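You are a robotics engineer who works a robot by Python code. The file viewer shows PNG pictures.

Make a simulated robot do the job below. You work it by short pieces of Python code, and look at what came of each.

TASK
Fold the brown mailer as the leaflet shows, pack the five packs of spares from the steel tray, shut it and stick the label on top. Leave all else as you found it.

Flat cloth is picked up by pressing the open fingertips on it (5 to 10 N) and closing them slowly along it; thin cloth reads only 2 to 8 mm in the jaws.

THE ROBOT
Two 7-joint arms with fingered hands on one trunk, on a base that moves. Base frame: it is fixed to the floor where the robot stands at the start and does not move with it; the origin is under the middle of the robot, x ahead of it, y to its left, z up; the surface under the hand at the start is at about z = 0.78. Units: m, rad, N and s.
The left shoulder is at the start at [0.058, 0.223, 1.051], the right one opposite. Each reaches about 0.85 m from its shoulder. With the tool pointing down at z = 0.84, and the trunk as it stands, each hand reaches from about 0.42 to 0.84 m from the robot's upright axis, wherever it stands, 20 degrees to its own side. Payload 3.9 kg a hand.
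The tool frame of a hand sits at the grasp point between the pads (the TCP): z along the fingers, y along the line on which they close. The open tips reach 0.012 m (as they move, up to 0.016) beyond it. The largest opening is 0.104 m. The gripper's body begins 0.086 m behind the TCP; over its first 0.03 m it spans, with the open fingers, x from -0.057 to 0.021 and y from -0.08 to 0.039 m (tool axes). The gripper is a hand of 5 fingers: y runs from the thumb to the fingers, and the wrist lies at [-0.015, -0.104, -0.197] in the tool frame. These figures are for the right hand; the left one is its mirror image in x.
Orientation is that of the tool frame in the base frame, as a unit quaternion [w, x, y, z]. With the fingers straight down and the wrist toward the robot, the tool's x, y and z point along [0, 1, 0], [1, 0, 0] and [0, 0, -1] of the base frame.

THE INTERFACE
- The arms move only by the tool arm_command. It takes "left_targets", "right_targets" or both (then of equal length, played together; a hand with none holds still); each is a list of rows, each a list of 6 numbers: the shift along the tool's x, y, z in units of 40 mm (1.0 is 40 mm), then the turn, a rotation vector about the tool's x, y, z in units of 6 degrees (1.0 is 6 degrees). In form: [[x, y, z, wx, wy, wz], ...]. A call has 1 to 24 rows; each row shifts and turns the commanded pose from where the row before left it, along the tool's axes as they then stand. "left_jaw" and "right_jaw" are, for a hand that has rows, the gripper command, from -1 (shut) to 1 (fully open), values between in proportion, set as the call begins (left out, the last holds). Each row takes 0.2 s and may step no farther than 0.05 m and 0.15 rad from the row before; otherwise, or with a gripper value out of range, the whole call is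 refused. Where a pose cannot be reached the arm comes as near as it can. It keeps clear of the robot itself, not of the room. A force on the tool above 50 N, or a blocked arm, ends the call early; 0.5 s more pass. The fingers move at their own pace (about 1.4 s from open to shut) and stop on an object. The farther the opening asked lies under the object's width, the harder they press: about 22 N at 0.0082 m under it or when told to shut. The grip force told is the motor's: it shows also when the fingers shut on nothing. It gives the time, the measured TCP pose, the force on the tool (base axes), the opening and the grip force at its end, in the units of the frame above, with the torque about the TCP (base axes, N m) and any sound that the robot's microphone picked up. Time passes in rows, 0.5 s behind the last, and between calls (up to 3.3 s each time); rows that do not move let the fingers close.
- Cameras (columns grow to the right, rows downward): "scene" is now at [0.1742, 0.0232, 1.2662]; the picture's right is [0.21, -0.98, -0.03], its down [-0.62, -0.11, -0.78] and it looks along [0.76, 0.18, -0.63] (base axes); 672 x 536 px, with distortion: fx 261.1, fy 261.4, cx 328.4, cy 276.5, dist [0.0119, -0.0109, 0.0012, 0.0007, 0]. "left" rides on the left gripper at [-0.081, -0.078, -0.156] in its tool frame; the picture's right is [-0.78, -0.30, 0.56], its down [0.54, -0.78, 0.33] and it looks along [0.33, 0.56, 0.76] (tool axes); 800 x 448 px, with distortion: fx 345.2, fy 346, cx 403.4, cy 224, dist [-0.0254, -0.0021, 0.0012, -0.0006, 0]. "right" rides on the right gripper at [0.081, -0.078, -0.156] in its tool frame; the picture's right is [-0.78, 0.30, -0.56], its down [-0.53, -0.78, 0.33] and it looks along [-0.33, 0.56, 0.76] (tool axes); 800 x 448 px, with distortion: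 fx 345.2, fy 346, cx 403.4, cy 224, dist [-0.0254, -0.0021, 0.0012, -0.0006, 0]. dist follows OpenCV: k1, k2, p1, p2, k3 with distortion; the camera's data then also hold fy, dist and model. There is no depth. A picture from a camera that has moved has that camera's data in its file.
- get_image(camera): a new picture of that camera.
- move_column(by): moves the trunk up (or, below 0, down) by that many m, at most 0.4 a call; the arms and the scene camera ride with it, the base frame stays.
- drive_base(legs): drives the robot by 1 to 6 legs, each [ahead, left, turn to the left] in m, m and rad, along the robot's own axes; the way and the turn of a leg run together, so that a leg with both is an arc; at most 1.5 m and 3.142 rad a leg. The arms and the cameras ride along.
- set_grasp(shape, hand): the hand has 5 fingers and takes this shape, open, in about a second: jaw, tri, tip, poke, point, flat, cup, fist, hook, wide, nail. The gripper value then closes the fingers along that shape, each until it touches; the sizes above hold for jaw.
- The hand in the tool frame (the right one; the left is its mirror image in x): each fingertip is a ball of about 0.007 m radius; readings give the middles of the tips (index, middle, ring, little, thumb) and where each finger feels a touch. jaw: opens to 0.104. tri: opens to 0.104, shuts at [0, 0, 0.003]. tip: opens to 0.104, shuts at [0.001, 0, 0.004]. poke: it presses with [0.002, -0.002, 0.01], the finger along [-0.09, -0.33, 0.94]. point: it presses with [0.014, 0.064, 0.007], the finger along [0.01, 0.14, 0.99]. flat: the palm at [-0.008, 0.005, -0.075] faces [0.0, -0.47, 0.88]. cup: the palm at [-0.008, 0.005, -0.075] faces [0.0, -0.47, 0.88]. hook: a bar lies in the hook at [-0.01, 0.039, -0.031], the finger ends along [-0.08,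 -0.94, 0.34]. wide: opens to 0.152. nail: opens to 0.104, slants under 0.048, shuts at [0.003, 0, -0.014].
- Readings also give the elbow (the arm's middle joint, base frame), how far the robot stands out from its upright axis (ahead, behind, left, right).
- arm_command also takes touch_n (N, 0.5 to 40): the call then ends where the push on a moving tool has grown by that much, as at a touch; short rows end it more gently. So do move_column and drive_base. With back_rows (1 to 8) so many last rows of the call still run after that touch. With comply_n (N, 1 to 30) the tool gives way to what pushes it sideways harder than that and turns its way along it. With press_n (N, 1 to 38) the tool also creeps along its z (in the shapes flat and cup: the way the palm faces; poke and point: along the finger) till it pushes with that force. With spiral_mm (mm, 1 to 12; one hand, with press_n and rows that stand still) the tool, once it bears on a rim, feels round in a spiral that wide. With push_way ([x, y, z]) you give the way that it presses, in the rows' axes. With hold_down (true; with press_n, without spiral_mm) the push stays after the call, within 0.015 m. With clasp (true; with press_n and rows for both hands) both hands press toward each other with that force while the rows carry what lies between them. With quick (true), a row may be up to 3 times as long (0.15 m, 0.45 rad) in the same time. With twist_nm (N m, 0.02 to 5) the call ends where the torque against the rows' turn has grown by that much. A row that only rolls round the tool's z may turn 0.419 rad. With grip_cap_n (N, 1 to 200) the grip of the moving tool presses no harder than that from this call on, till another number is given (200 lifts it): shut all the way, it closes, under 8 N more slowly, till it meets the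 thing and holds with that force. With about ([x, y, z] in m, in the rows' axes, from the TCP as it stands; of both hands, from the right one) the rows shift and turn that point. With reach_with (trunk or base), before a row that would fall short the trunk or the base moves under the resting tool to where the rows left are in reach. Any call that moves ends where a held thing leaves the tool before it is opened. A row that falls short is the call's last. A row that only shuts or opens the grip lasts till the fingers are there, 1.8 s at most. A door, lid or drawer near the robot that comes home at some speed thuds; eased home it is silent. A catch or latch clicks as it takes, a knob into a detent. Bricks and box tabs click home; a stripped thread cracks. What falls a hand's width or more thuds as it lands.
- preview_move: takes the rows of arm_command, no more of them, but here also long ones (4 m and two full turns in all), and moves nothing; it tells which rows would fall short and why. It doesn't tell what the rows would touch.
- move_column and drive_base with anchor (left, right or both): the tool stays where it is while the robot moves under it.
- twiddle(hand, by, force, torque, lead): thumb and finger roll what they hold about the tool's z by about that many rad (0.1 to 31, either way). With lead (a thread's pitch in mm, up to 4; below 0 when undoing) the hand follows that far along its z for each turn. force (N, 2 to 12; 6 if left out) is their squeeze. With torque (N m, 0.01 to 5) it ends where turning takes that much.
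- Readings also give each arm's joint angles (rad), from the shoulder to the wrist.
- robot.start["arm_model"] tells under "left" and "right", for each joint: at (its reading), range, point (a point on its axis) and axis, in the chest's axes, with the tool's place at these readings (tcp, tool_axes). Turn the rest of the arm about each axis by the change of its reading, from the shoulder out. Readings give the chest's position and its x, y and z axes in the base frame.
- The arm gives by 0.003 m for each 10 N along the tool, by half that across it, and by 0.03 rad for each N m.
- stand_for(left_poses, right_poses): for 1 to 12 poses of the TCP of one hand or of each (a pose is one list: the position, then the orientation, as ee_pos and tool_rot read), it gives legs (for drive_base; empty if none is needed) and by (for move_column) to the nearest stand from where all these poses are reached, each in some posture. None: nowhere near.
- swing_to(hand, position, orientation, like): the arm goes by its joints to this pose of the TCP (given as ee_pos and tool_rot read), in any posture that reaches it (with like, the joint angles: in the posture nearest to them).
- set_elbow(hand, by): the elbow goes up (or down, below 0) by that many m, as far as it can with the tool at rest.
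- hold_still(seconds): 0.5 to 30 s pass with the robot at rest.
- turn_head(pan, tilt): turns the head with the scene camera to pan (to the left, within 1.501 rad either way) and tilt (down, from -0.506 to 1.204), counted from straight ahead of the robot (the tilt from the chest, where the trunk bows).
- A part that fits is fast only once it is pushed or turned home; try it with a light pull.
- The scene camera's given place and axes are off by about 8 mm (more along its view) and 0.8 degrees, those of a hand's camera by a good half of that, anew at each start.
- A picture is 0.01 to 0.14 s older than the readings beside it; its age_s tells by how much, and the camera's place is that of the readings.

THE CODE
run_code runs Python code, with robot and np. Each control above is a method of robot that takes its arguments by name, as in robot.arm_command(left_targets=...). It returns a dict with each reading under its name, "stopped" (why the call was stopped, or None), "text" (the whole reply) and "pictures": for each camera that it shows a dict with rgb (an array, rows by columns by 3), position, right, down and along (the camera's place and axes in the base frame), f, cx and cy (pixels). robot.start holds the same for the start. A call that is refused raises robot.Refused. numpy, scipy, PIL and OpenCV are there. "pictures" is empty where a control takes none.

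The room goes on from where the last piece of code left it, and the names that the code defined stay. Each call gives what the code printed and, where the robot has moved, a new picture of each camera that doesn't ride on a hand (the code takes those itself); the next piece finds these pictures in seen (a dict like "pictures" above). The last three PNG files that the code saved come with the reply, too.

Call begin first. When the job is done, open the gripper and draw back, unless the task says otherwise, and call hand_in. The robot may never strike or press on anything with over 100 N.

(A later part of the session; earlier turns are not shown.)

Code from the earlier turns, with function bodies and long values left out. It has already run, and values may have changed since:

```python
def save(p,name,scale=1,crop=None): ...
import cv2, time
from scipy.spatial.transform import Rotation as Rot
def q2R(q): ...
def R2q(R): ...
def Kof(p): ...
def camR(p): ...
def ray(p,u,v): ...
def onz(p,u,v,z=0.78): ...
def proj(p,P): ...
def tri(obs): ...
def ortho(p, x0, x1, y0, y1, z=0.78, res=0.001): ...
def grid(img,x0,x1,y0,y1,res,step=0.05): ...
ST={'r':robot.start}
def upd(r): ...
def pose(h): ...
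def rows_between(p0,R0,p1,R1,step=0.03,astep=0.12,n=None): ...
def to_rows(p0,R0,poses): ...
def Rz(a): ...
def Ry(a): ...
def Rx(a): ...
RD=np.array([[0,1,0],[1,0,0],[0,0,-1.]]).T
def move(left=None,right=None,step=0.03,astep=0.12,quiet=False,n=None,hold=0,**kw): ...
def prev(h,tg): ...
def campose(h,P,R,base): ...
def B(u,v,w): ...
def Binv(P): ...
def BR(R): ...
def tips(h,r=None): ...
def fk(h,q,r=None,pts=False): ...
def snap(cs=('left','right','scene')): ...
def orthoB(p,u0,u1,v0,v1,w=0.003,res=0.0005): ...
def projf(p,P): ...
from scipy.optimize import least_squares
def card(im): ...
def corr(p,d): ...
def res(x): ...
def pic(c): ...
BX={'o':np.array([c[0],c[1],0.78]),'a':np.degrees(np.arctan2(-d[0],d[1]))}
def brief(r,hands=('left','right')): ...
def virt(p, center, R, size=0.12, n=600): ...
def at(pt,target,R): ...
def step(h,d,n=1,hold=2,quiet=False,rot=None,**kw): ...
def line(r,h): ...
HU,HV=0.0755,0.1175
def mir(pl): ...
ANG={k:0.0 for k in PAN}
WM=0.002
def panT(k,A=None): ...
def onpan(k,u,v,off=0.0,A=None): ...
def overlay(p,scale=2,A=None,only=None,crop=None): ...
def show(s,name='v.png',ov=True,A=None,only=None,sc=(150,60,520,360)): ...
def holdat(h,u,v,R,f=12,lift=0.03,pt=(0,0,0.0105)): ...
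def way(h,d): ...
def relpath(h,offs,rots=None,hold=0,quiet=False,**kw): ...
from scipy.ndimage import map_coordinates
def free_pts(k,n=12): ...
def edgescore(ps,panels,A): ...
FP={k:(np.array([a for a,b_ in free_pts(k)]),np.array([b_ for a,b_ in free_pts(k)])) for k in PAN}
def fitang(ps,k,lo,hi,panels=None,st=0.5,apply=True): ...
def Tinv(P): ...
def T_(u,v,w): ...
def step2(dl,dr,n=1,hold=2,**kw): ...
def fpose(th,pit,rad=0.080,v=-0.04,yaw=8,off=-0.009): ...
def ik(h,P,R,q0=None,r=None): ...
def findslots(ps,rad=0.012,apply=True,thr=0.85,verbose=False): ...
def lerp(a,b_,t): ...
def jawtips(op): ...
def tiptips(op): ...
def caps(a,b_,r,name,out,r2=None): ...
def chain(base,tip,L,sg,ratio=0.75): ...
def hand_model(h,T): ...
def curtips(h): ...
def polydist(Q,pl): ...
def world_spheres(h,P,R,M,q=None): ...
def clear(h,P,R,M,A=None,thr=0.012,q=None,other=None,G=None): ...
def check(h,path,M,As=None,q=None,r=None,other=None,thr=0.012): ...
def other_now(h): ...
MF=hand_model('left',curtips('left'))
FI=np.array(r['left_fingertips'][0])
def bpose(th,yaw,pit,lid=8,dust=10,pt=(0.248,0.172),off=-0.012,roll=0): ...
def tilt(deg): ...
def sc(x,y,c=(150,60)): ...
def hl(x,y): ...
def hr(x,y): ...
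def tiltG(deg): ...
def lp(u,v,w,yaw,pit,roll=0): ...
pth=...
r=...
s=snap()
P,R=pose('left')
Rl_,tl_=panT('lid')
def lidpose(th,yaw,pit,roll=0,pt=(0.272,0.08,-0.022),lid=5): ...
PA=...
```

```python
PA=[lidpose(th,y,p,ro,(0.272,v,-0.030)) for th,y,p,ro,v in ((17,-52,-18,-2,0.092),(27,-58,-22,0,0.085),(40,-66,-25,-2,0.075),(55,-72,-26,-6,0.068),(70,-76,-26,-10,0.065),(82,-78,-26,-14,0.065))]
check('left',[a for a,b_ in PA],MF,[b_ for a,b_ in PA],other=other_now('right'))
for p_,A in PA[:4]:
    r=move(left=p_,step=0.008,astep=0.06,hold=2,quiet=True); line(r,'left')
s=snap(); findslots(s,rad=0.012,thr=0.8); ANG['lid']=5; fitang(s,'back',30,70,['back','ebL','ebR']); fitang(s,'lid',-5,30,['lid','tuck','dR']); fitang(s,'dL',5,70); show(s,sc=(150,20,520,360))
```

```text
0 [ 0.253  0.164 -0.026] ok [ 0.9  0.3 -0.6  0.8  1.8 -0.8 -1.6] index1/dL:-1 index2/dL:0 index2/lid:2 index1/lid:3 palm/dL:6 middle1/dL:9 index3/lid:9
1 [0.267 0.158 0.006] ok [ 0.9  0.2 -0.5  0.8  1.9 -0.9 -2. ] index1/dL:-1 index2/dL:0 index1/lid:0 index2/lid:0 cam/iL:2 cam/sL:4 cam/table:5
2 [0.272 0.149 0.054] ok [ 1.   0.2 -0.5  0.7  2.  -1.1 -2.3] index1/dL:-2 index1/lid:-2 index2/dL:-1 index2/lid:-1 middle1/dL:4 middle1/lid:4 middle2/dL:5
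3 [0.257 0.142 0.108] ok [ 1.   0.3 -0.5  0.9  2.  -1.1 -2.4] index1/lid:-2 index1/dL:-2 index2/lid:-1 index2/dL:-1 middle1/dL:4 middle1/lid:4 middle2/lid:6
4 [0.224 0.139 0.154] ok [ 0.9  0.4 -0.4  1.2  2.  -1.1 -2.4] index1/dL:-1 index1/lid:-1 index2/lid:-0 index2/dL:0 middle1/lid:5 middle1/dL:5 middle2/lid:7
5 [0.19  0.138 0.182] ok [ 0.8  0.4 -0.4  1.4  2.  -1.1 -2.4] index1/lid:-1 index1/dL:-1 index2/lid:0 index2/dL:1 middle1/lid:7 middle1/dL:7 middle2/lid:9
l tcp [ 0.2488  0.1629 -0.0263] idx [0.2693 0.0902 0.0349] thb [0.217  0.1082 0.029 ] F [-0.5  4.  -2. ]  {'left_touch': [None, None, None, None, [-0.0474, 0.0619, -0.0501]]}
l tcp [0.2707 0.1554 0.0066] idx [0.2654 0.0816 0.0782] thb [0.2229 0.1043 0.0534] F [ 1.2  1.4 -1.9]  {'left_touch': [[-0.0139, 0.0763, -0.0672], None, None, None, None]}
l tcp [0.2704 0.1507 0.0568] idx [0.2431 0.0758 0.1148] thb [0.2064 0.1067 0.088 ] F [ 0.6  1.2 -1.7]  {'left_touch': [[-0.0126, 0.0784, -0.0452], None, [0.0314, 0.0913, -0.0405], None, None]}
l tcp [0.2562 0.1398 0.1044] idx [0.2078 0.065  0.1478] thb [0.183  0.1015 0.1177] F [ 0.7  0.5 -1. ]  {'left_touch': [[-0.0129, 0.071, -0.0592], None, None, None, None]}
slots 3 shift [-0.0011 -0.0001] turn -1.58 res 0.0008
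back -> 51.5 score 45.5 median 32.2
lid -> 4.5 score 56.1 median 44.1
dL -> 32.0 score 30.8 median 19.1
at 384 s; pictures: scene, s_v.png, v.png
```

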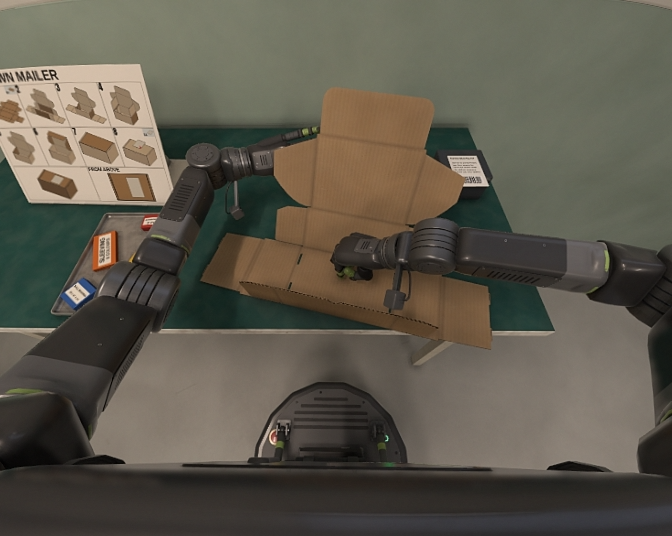

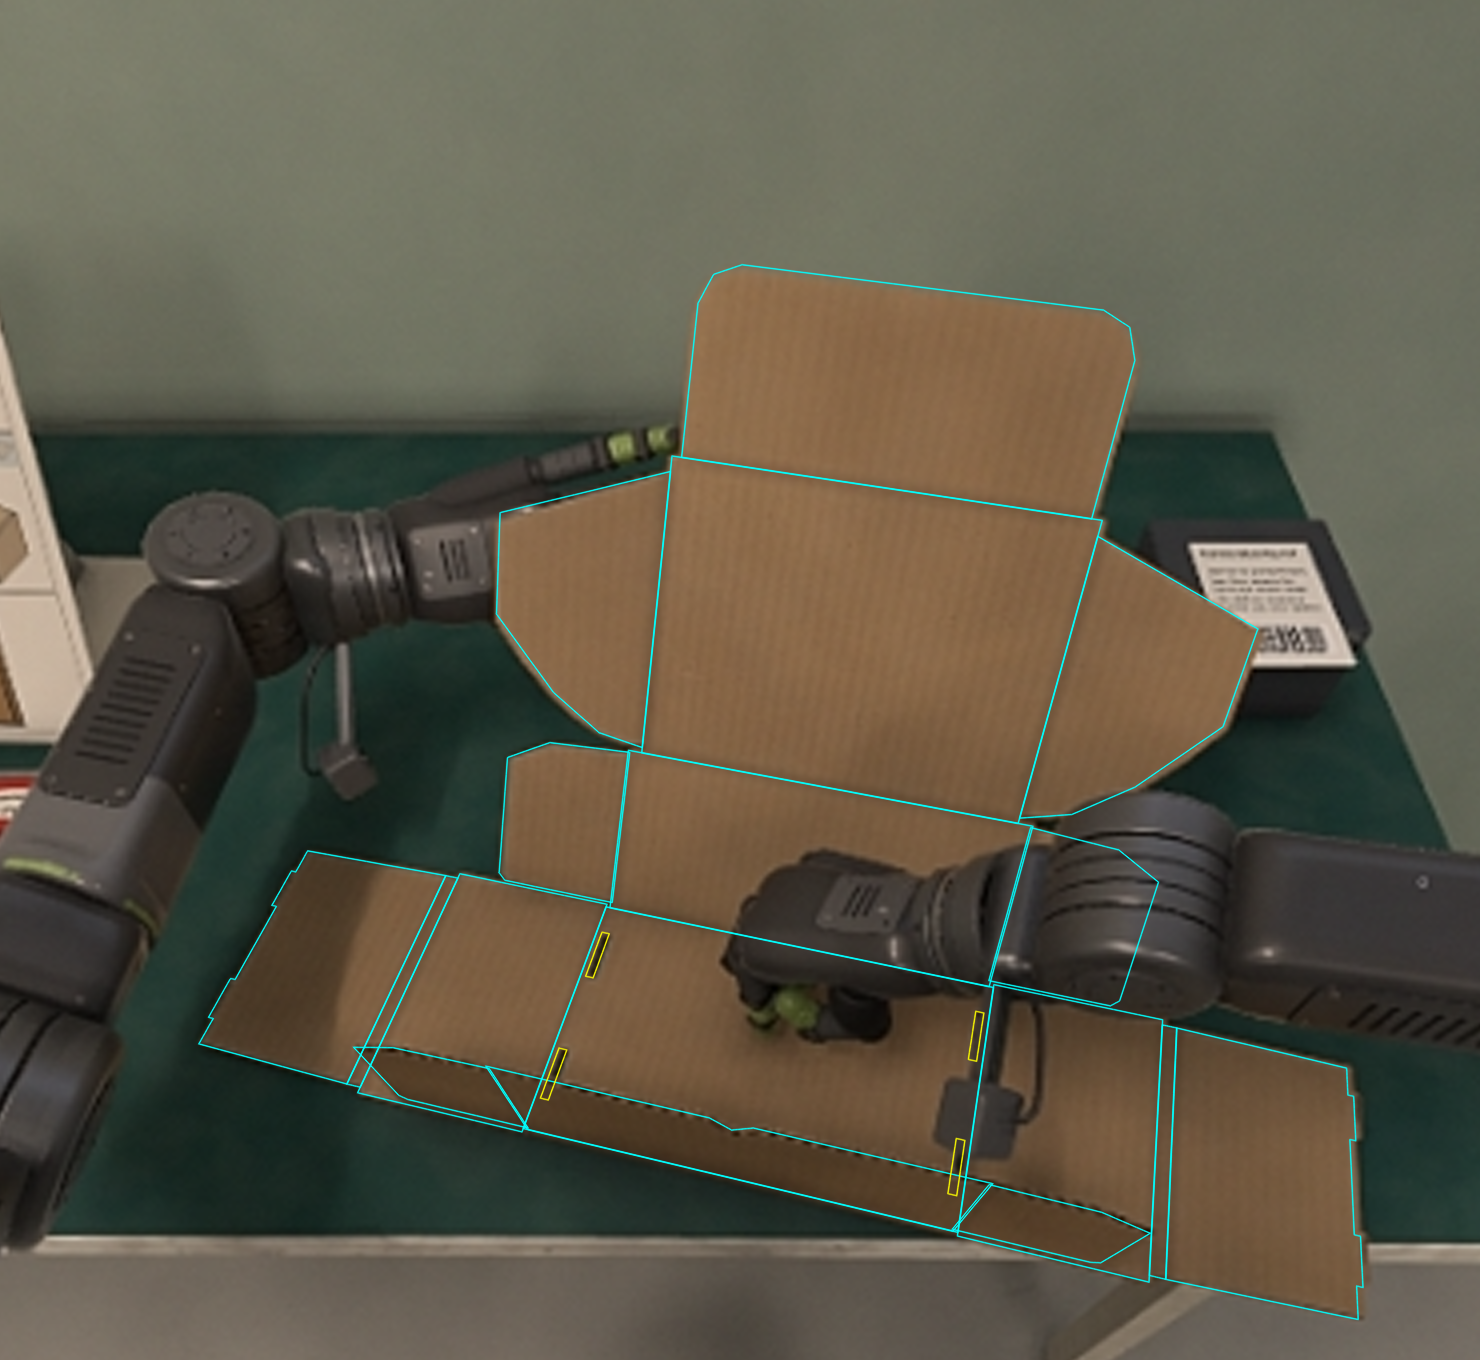

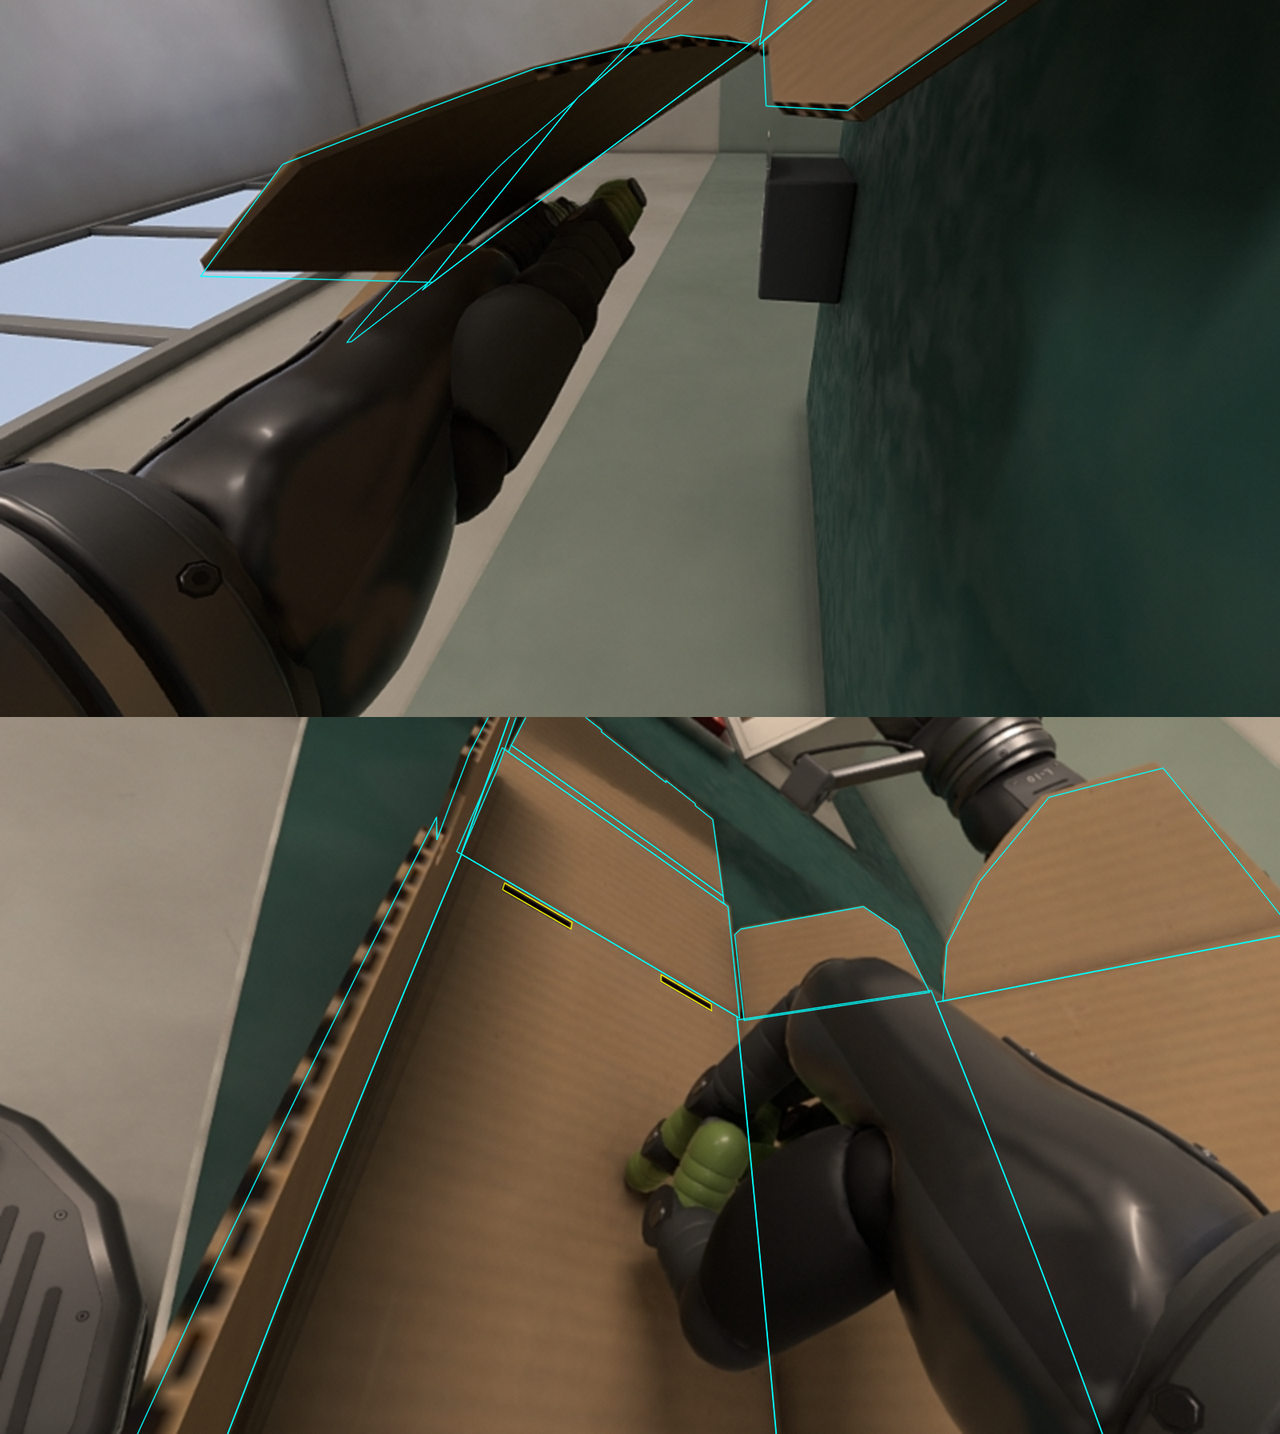

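```python
PA=[lidpose(th,y,p,ro,(0.272,v,-0.028)) for th,y,p,ro,v in ((70,-76,-26,-10,0.062),(86,-78,-26,-14,0.06))]
print(clear('right',*pose('right'),hand_model('right',curtips('right')),PA[-1][1],q=ST['r']['right_joint angles']))
for p_,A in PA:
    r=move(left=p_,step=0.008,astep=0.06,hold=2,quiet=True); line(r,'left')
s=snap(); findslots(s,rad=0.012,thr=0.8); fitang(s,'back',60,100,['back','ebL','ebR']); fitang(s,'lid',-5,30,['lid','tuck','dR'])
PB=[lidpose(th,y,p,ro,(0.272,v,-0.028),lid=2) for th,y,p,ro,v in ((70,-76,-26,-10,0.062),(55,-72,-26,-10,0.066),(40,-66,-25,-10,0.075))]
r=move(left=[a for a,b_ in PB],step=0.012,astep=0.08,hold=2,quiet=True); line(r,'left')
s=snap(); findslots(s,rad=0.012,thr=0.8); fitang(s,'back',30,80,['back','ebL','ebR']); fitang(s,'lid',-10,30,['lid','tuck','dR']); show({'scene':s['scene']},sc=(150,20,520,360))
```

```text
index3/base:-2 index3/table:1 palm/lid:8 palm/back:10 little1/lid:10 little1/back:12
l tcp [0.2214 0.1359 0.1565] idx [0.1617 0.0609 0.1846] thb [0.1453 0.1013 0.1521] F [ 1.2  0.5 -0.2]  {'left_touch': [[-0.0129, 0.0659, -0.0608], None, None, None, None]}
l tcp [0.1764 0.1349 0.1886] idx [0.1021 0.0601 0.1985] thb [0.1028 0.1029 0.1647] F [ 1.  -0.3  0.1]  {'left_touch': [[-0.0137, 0.0723, -0.0682], None, None, None, None]}
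slots 3 shift [-0.0002 -0.0001] turn -0.17 res 0.0008
back -> 86.0 score 40.5 median 21.8
lid -> 6.0 score 46.8 median 21.0
l tcp [0.27   0.1472 0.0443] idx [0.2447 0.0756 0.109 ] thb [0.2089 0.1082 0.086 ] F [ 0.2  0.2 -0.5]  {}
slots 3 shift [-0.0003  0.    ] turn -0.0 res 0.0007
back -> 44.5 score 43.2 median 34.6
lid -> -2.0 score 62.7 median 37.0
at 393 s; pictures: scene, s_v.png
```

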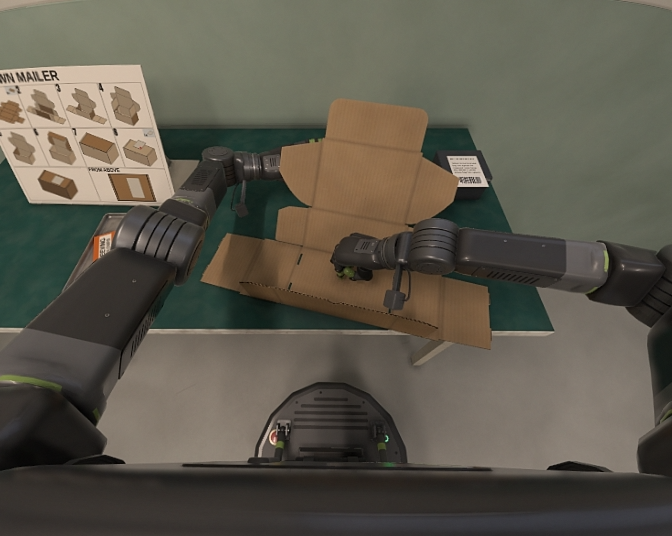

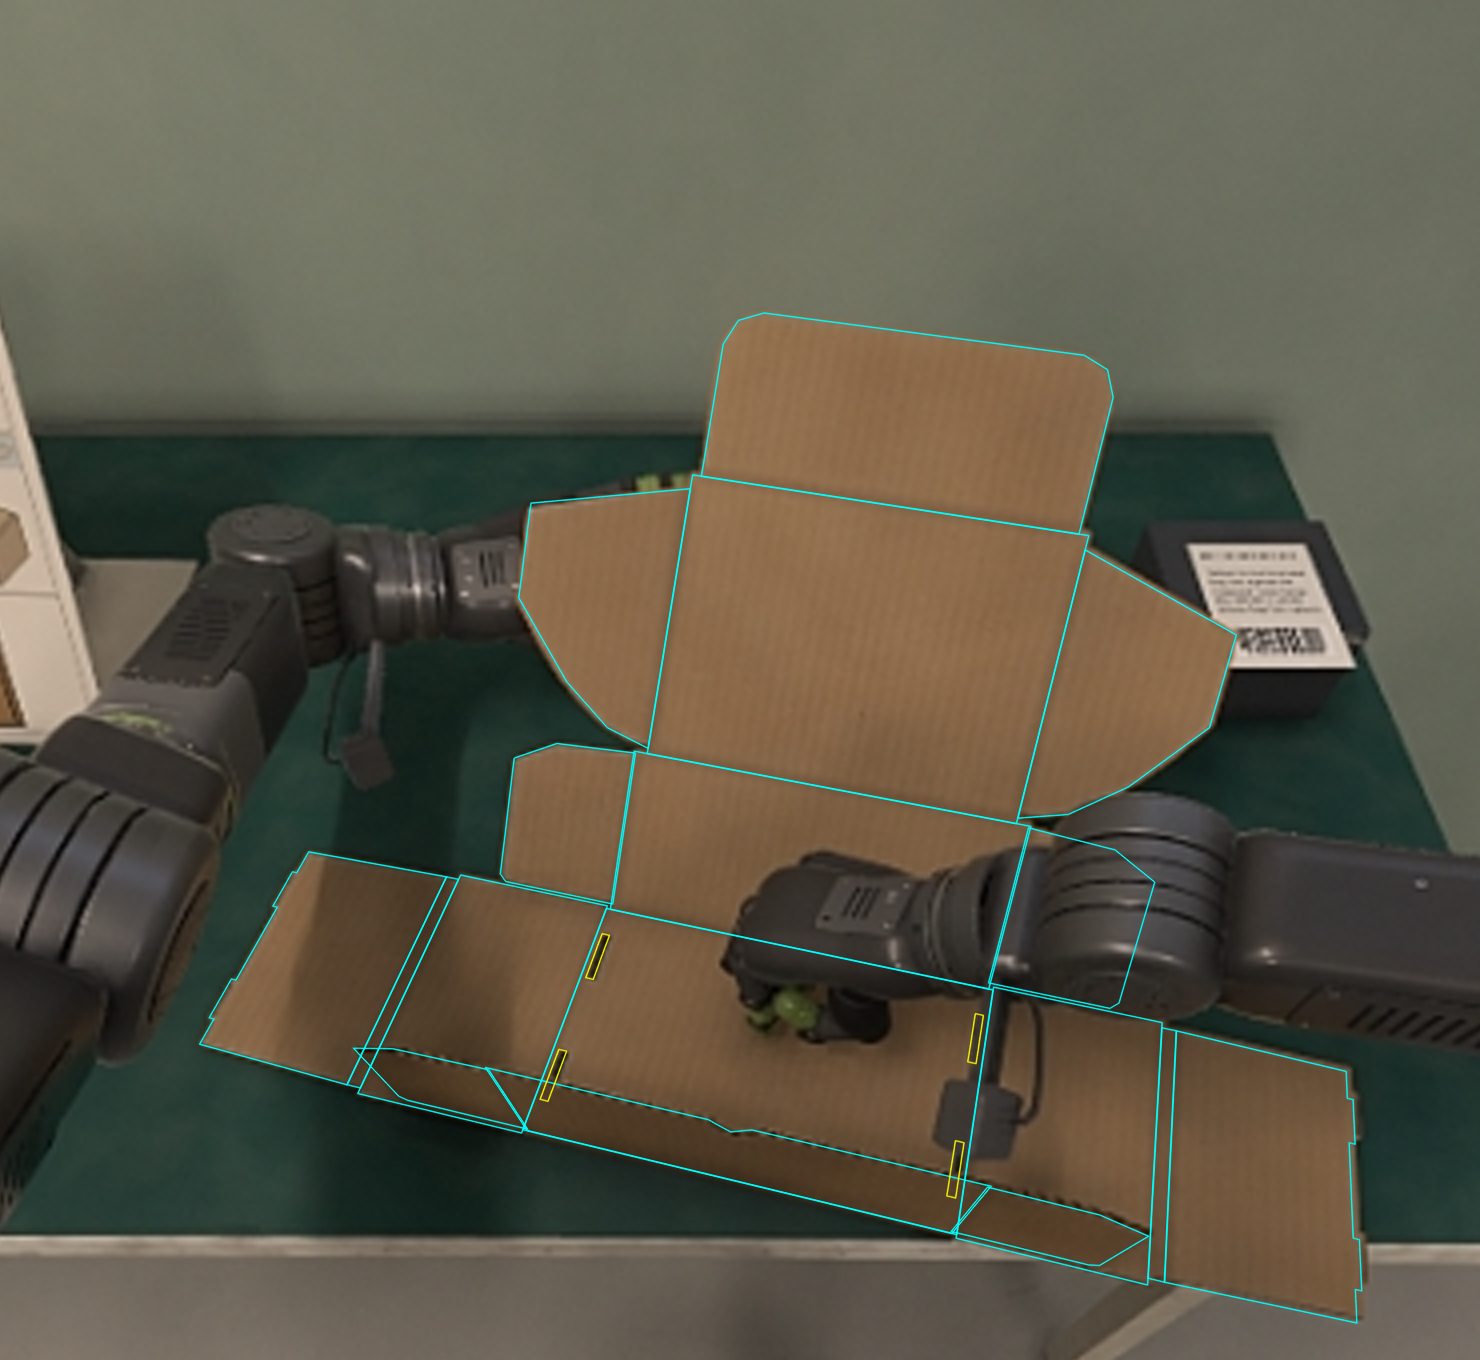

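```python
Rh=BR(Rz(88)@RD); MT=hand_model('right',tiptips(0.085))
Ph=B(0.052,-0.257,0.013)
PA=[lidpose(th,y,p,ro,(0.275,v,of),lid=6) for th,y,p,ro,v,of in ((55,-72,-26,-10,0.066,-0.028),(70,-76,-26,-12,0.062,-0.028),(86,-78,-26,-16,0.06,-0.028),(102,-82,-26,-24,0.06,-0.028),(117,-84,-26,-30,0.06,-0.03),(132,-86,-26,-36,0.06,-0.032))]
check('right',[(Ph,Rh)]*3,MT,[PA[i][1] for i in(2,4,5)],thr=0.02)
qh=ik('right',Ph,Rh)[0]
check('left',[a for a,b_ in PA],MF,[b_ for a,b_ in PA],other=world_spheres('right',Ph,Rh,MT,qh))
```

```text
0 [ 0.052 -0.257  0.013] ok [ 1.2  1.3 -1.4  1.9  1.9 -0.8 -0.9] thumb3/iR:-2 index3/oR:-1 index3/sR:-0 thumb3/table:1 index3/iR:6 index2/oR:15 index2/sR:15
1 [ 0.052 -0.257  0.013] ok [ 1.2  1.3 -1.4  1.9  1.9 -0.8 -0.9] thumb3/iR:-2 index3/oR:-1 index3/sR:-0 thumb3/table:1 index3/iR:6 index2/oR:15 index2/ebR:15
2 [ 0.052 -0.257  0.013] ok [ 1.2  1.3 -1.4  1.9  1.9 -0.8 -0.9] thumb3/iR:-2 index3/oR:-1 index3/sR:-0 thumb3/table:1 index3/iR:6 index2/ebR:12 index3/ebR:13
0 [0.255 0.139 0.112] ok [ 1.   0.2 -0.5  0.8  2.  -1.2 -2.3] index1/lid:-3 index1/dL:-3 index2/lid:-2 index2/dL:-2 middle1/lid:4 middle1/dL:4 middle2/lid:5
1 [0.222 0.135 0.158] ok [ 0.9  0.3 -0.4  1.1  1.9 -1.2 -2.4] index1/lid:-3 index1/dL:-3 index2/lid:-2 index2/dL:1 middle1/lid:4 middle1/dL:4 middle2/lid:6
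2 [0.174 0.133 0.194] ok [ 0.8  0.4 -0.3  1.4  1.9 -1.1 -2.4] index1/lid:-3 index1/dL:-3 index2/lid:-2 index2/dL:2 middle1/lid:5 middle1/dL:5 middle2/lid:8
3 [0.117 0.133 0.214] ok [ 0.7  0.5 -0.3  1.7  1.9 -1.1 -2.5] index1/lid:-1 index1/dL:-1 index2/lid:0 index2/dL:4 thumb3/lid:7 thumb3/dL:7 middle1/dL:9
4 [0.062 0.133 0.219] ok [ 0.5  0.6 -0.2  2.   1.8 -1.  -2.6] index1/lid:3 index1/dL:3 index2/lid:4 index2/dL:7 thumb3/lid:8 thumb3/dL:8
5 [0.008 0.133 0.209] ok [ 0.2  0.6 -0.1  2.2  1.8 -1.  -2.7] index1/lid:7 index1/dL:7 index2/lid:8 thumb3/lid:9 thumb3/dL:9 index2/dL:11
at 393 s; pictures: none, as the robot has not moved
```

```python
r=step('right',(0,0,0.05),n=3,hold=0)
r=move(right=[(B(0.015,-0.05,0.12),None),(B(0.04,-0.257,0.12),Rh)],quiet=True)
r=upd(robot.set_grasp(shape='tip',hand='right'))
r=move(right=(Ph+[0,0,0.012],Rh),right_jaw=0.72,quiet=True); line(r,'right')
r=move(right=(Ph+[0,0,-0.01],Rh),step=0.003,touch_n=2,quiet=True)
r=step('right',(0,0,0),hold=5,press_n=13,hold_down=True)
for p_,A in PA[:5]:
    r=move(left=p_,step=0.01,astep=0.07,hold=1,quiet=True); line(r,'left')
s=snap(); findslots(s,rad=0.012,thr=0.8); ANG['lid']=6; fitang(s,'back',90,135,['back','ebL','ebR','lid','tuck','dR']); fitang(s,'lid',-5,30,['lid','tuck','dR']); show(s,sc=(130,60,540,420))
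```

```text
r tcp [0.0135 0.0002 0.0554] idx [0.0114 0.0024 0.053 ] thb [ 0.0057 -0.0094  0.0942] F [-0.2  0.5 -0.7]  {}
r tcp [ 0.0521 -0.2563  0.0212] idx [ 0.0528 -0.205   0.0177] thb [ 0.0483 -0.3095  0.019 ] F [-0.4 -1.1  0.4]  {}
r tcp [ 0.0537 -0.2569  0.0139] idx [ 0.0545 -0.2122  0.0075] thb [ 0.0519 -0.3055  0.0082] F [-1.4 -0.4 12.7]  {'right_still pressing with': 13, 'right_touch': [[0.003, 0.0502, 0.012], None, None, None, [0.0014, -0.0529, 0.011]]}
l tcp [0.2565 0.1398 0.1095] idx [0.2074 0.0666 0.1561] thb [0.1827 0.1035 0.1253] F [ 0.2 -0.5  0. ]  {}
l tcp [0.2217 0.1348 0.1611] idx [0.1601 0.0606 0.1887] thb [0.1451 0.1012 0.1575] F [ 1.1 -0.1 -0.3]  {'left_touch': [[-0.0131, 0.0656, -0.0637], None, None, None, None]}
l tcp [0.1741 0.1341 0.1912] idx [0.1114 0.0607 0.1992] thb [0.0998 0.103  0.1683] F [ 0.8  0.1 -0.7]  {'left_touch': [[-0.0123, 0.0666, -0.0636], None, None, None, None]}
l tcp [0.1158 0.1342 0.2144] idx [0.0493 0.0608 0.2036] thb [0.0463 0.107  0.1765] F [ 0.6 -0.5  0.1]  {'left_touch': [[-0.0138, 0.0648, -0.0626], None, None, None, None]}
l tcp [0.0627 0.1303 0.2194] idx [0.0025 0.0563 0.1901] thb [0.0018 0.1053 0.1692] F [1.7 0.5 0. ]  {'left_touch': [None, None, None, None, [-0.0431, 0.0612, -0.0523]]}
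slots 3 shift [-0.0037 -0.0043] turn 1.75 res 0.002
back -> 120.5 score 86.8 median 54.9
lid -> 3.5 score 47.4 median 28.5
at 415 s; pictures: scene, s_v.png, v.png
```

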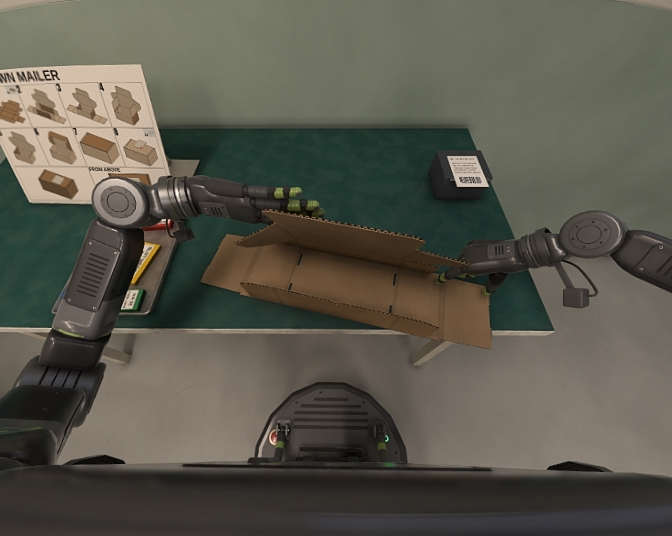

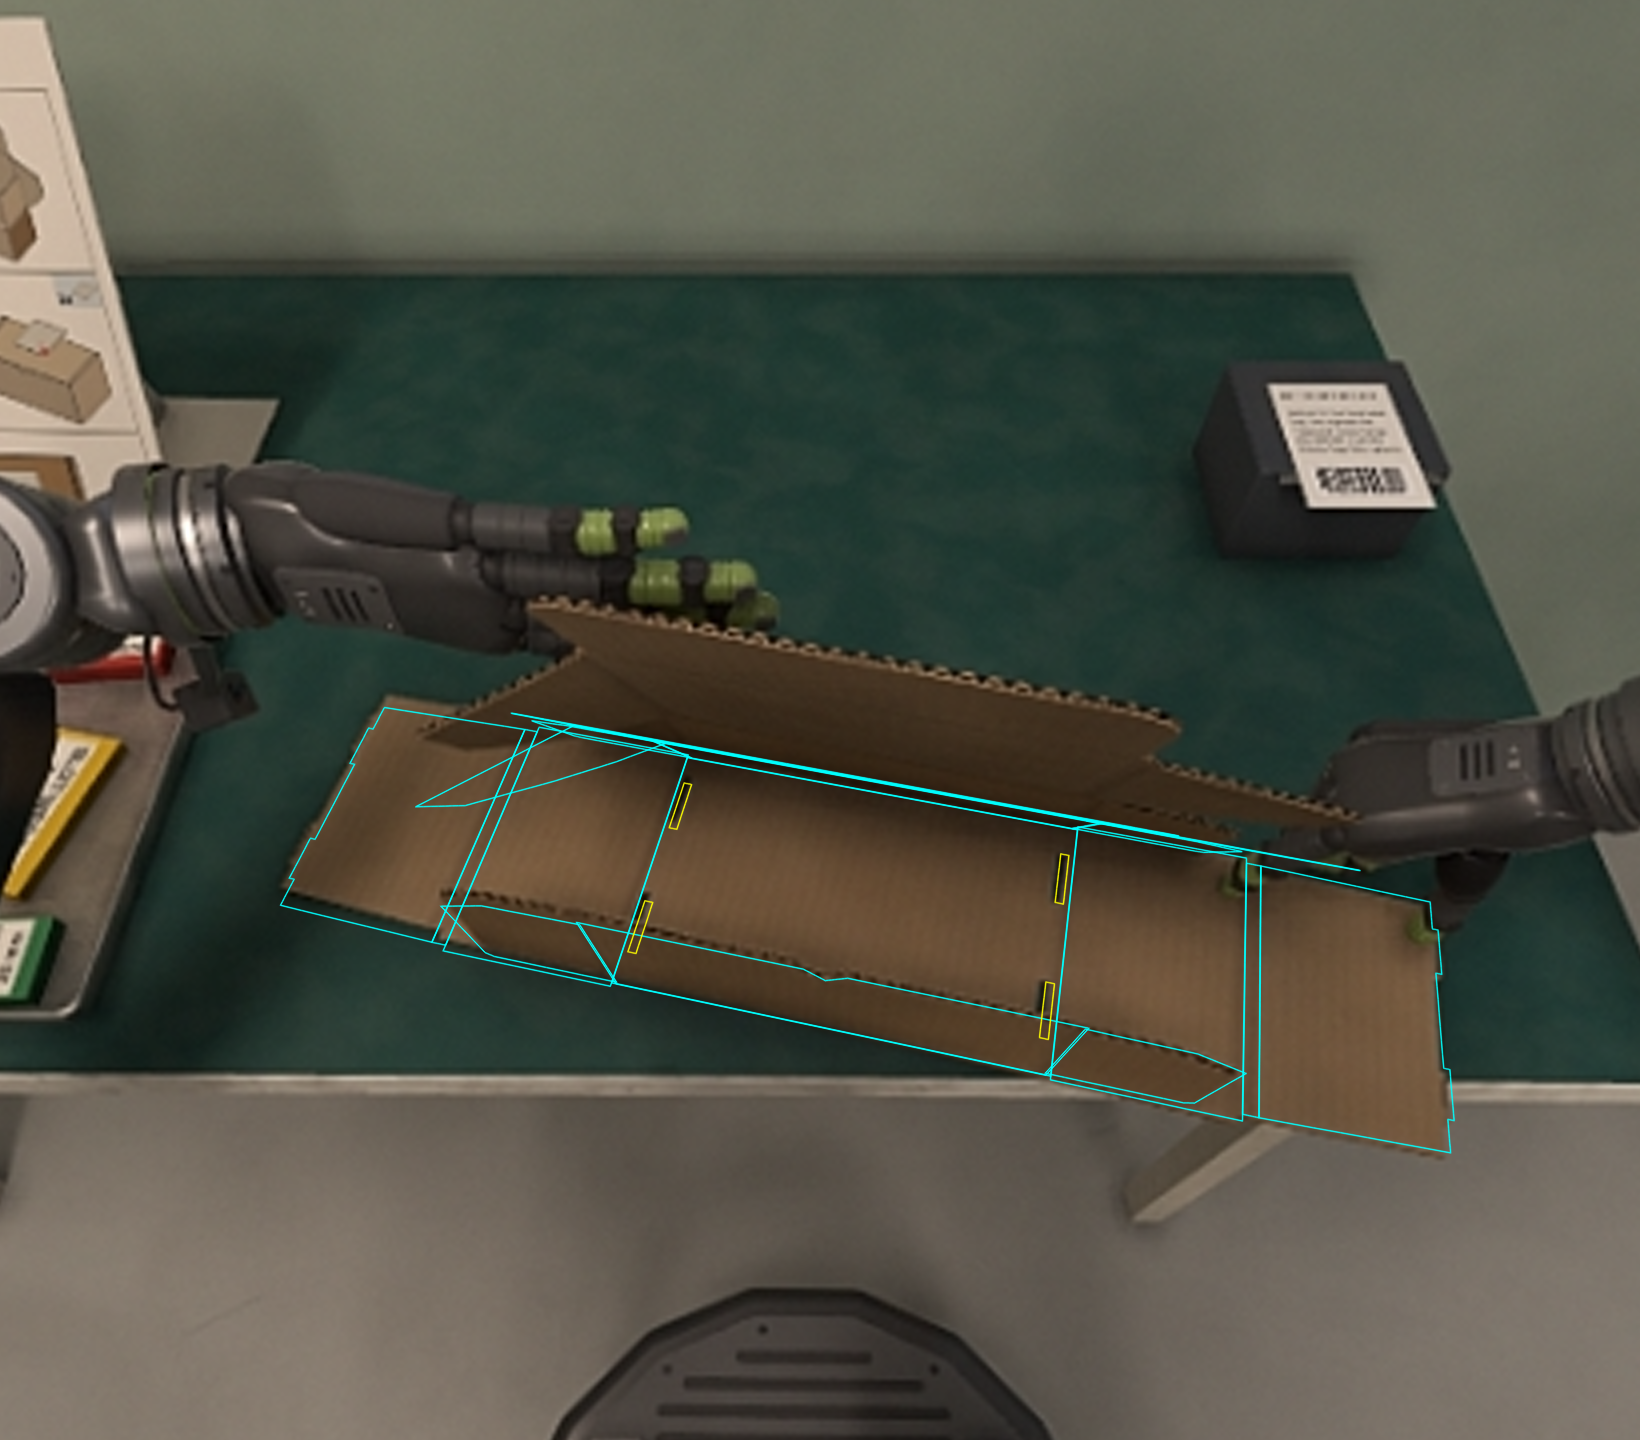

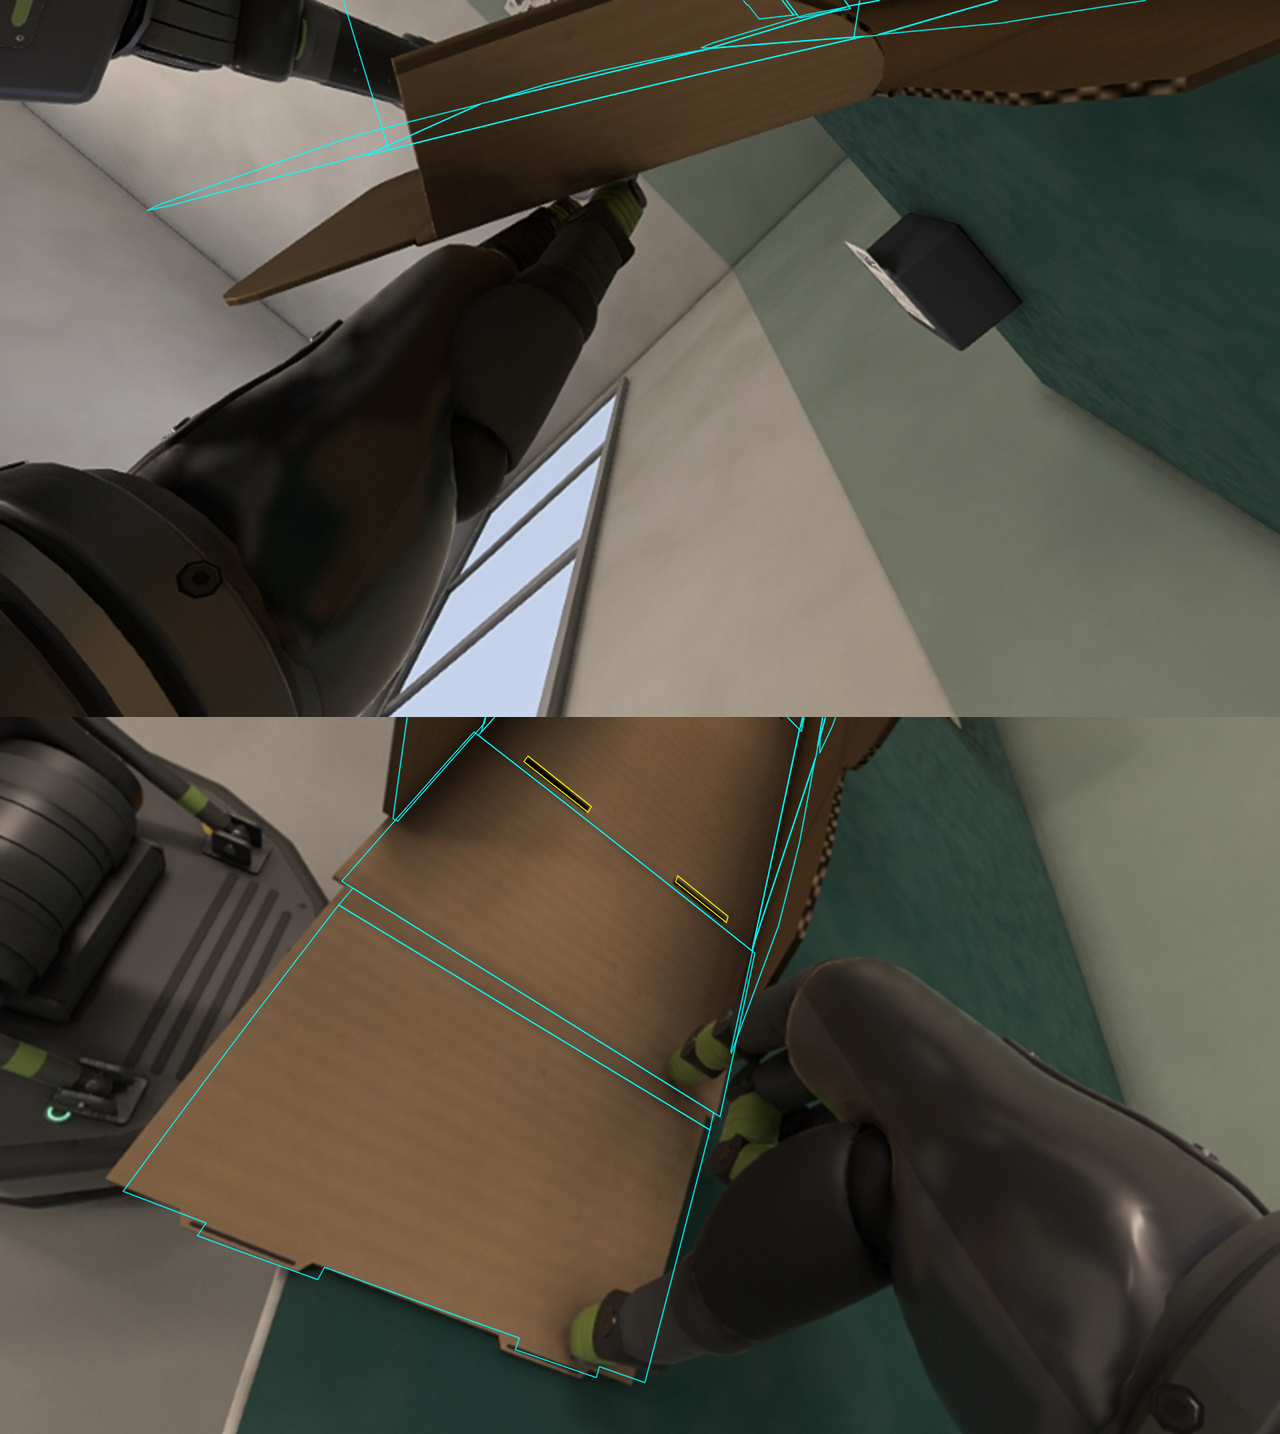

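```python
BX['a']-=1.75; BX['o']=B(0.0037,0.0043,0)
def edgescore(ps,panels,A):
    tot=0
    for p in ps:
        if 'gx' not in p:
            g=cv2.GaussianBlur(np.log(p['rgb'][...,0].astype('f4')+25),(0,0),0.8)
            p['gx']=cv2.Sobel(g,cv2.CV_32F,1,0)/8; p['gy']=cv2.Sobel(g,cv2.CV_32F,0,1)/8
        cells={}
        for k in panels:
            R,t=panT(k,A); fp=FP[k]
            P=(np.c_[fp[0],np.full(len(fp[0]),WM)]@R.T+t)@Rz(BX['a']).T+BX['o']; D=np.c_[fp[1],np.zeros(len(fp[1]))]@R.T@Rz(BX['a']).T
            uv,ok=projf(p,P); uv2,_=projf(p,P+0.001*D); d=uv2-uv; d/=np.linalg.norm(d,axis=1)[:,None]+1e-9
            gx=map_coordinates(p['gx'],uv[:,::-1].T,order=1); gy=map_coordinates(p['gy'],uv[:,::-1].T,order=1)
            v=np.abs(gx*d[:,1]-gy*d[:,0])-np.abs(gx*d[:,0]+gy*d[:,1])
            ry=P-p['position']; ry/=np.linalg.norm(ry,axis=1)[:,None]
            wgt=np.sqrt(1-((ry*D).sum(1))**2)
            tot+=(wgt*np.sqrt(np.clip(v,0,0.15)))[ok].sum()
    return tot
def fitpts(obs,keys,pose_=False):
    """obs: list of ((p,u,v),(panel,pu,pv))"""
    x0=[ANG[k] for k in keys]+([0,0,0] if pose_ else []); o0,a0=BX['o'].copy(),BX['a']
    def f(x):
        A=dict(ANG,**dict(zip(keys,x)))
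        if pose_: BX['a']=a0+x[-1]; BX['o']=o0+np.array([x[-3],x[-2],0])/1000
        return np.ravel([projf(p,B(*onpan(k,a,b_,0,A)))[0][0]-(u,v) for (p,u,v),(k,a,b_) in obs])
    so=least_squares(f,x0); f(so.x); ANG.update(zip(keys,map(float,so.x))); print(dict(zip(keys+['dx','dy','da'],so.x.round(1))),'res',np.abs(so.fun).max().round(1))
c_=(130,60)
fitpts([(sc(1358,817,c_),('dR',.284,-.192)),(sc(1148,759,c_),('lid',.32,-.107)),(sc(578,651,c_),('lid',.32,.107)),(hl(420,243),('lid',.32,.107)),(hl(880,90),('lid',.172,.107)),(hl(1187,86),('ebL',.166,.162))],['back','lid'])
```

```text
{'back': np.float64(116.1), 'lid': np.float64(2.1)} res 98.6
at 415 s; pictures: none, as the robot has not moved
```

```python
fitpts([(sc(1358,817,c_),('dR',.284,-.192)),(sc(1148,759,c_),('lid',.32,-.107)),(sc(578,651,c_),('lid',.32,.107)),(hl(420,243),('lid',.32,.107)),(hl(880,90),('lid',.172,.107))],['back','lid'])
X,e=tri([sc(578,651,c_),hl(420,243)]); print(Binv(X),e, np.degrees(np.arctan2(Binv(X)[2],Binv(X)[0]-HU)))
```

```text
{'back': np.float64(114.8), 'lid': np.float64(4.3)} res 1.9
[-0.03705926  0.10424626  0.21846075] [0.0001963362668770103, 0.000196336266877075] 117.25924120620422
at 415 s; pictures: none, as the robot has not moved
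```

```python
r=move(left=PA[5][0],step=0.008,astep=0.06,hold=3,quiet=True); line(r,'left')
s=snap(); show(s,ov=False,sc=(130,60,540,420),name='a.png'); s129=s
PB=[lidpose(th,y,p,ro,(0.275,v,of),lid=2) for th,y,p,ro,v,of in ((117,-84,-26,-30,0.06,-0.03),(102,-82,-26,-24,0.06,-0.028),(80,-78,-26,-16,0.06,-0.028))]
r=move(left=[a for a,b_ in PB],step=0.012,astep=0.08,hold=2,quiet=True); line(r,'left')
s=snap(); findslots(s,rad=0.008,thr=0.88); ANG['lid']=0; fitang(s,'back',75,105,['back','ebL','ebR','lid','tuck','dR']); fitang(s,'lid',-10,15,['lid','tuck','dR']); show(s,sc=(130,20,540,380))
```

```text
l tcp [0.0094 0.1329 0.2073] idx [-0.0375  0.0612  0.1674] thb [-0.0419  0.1084  0.1445] F [0.6 0.7 0.8]  {'left_touch': [None, None, None, None, [-0.0492, 0.0627, -0.0474]]}
l tcp [0.1979 0.137  0.1765] idx [0.1377 0.0637 0.1955] thb [0.12   0.1056 0.1681] F [-0.2  0.1 -0.1]  {}
slots 3 shift [-0.0005 -0.0015] turn 0.51 res 0.0003
back -> 96.5 score 81.2 median 27.6
lid -> 0.0 score 53.9 median 19.4
at 424 s; pictures: scene, a.png, s_v.png, v.png
```

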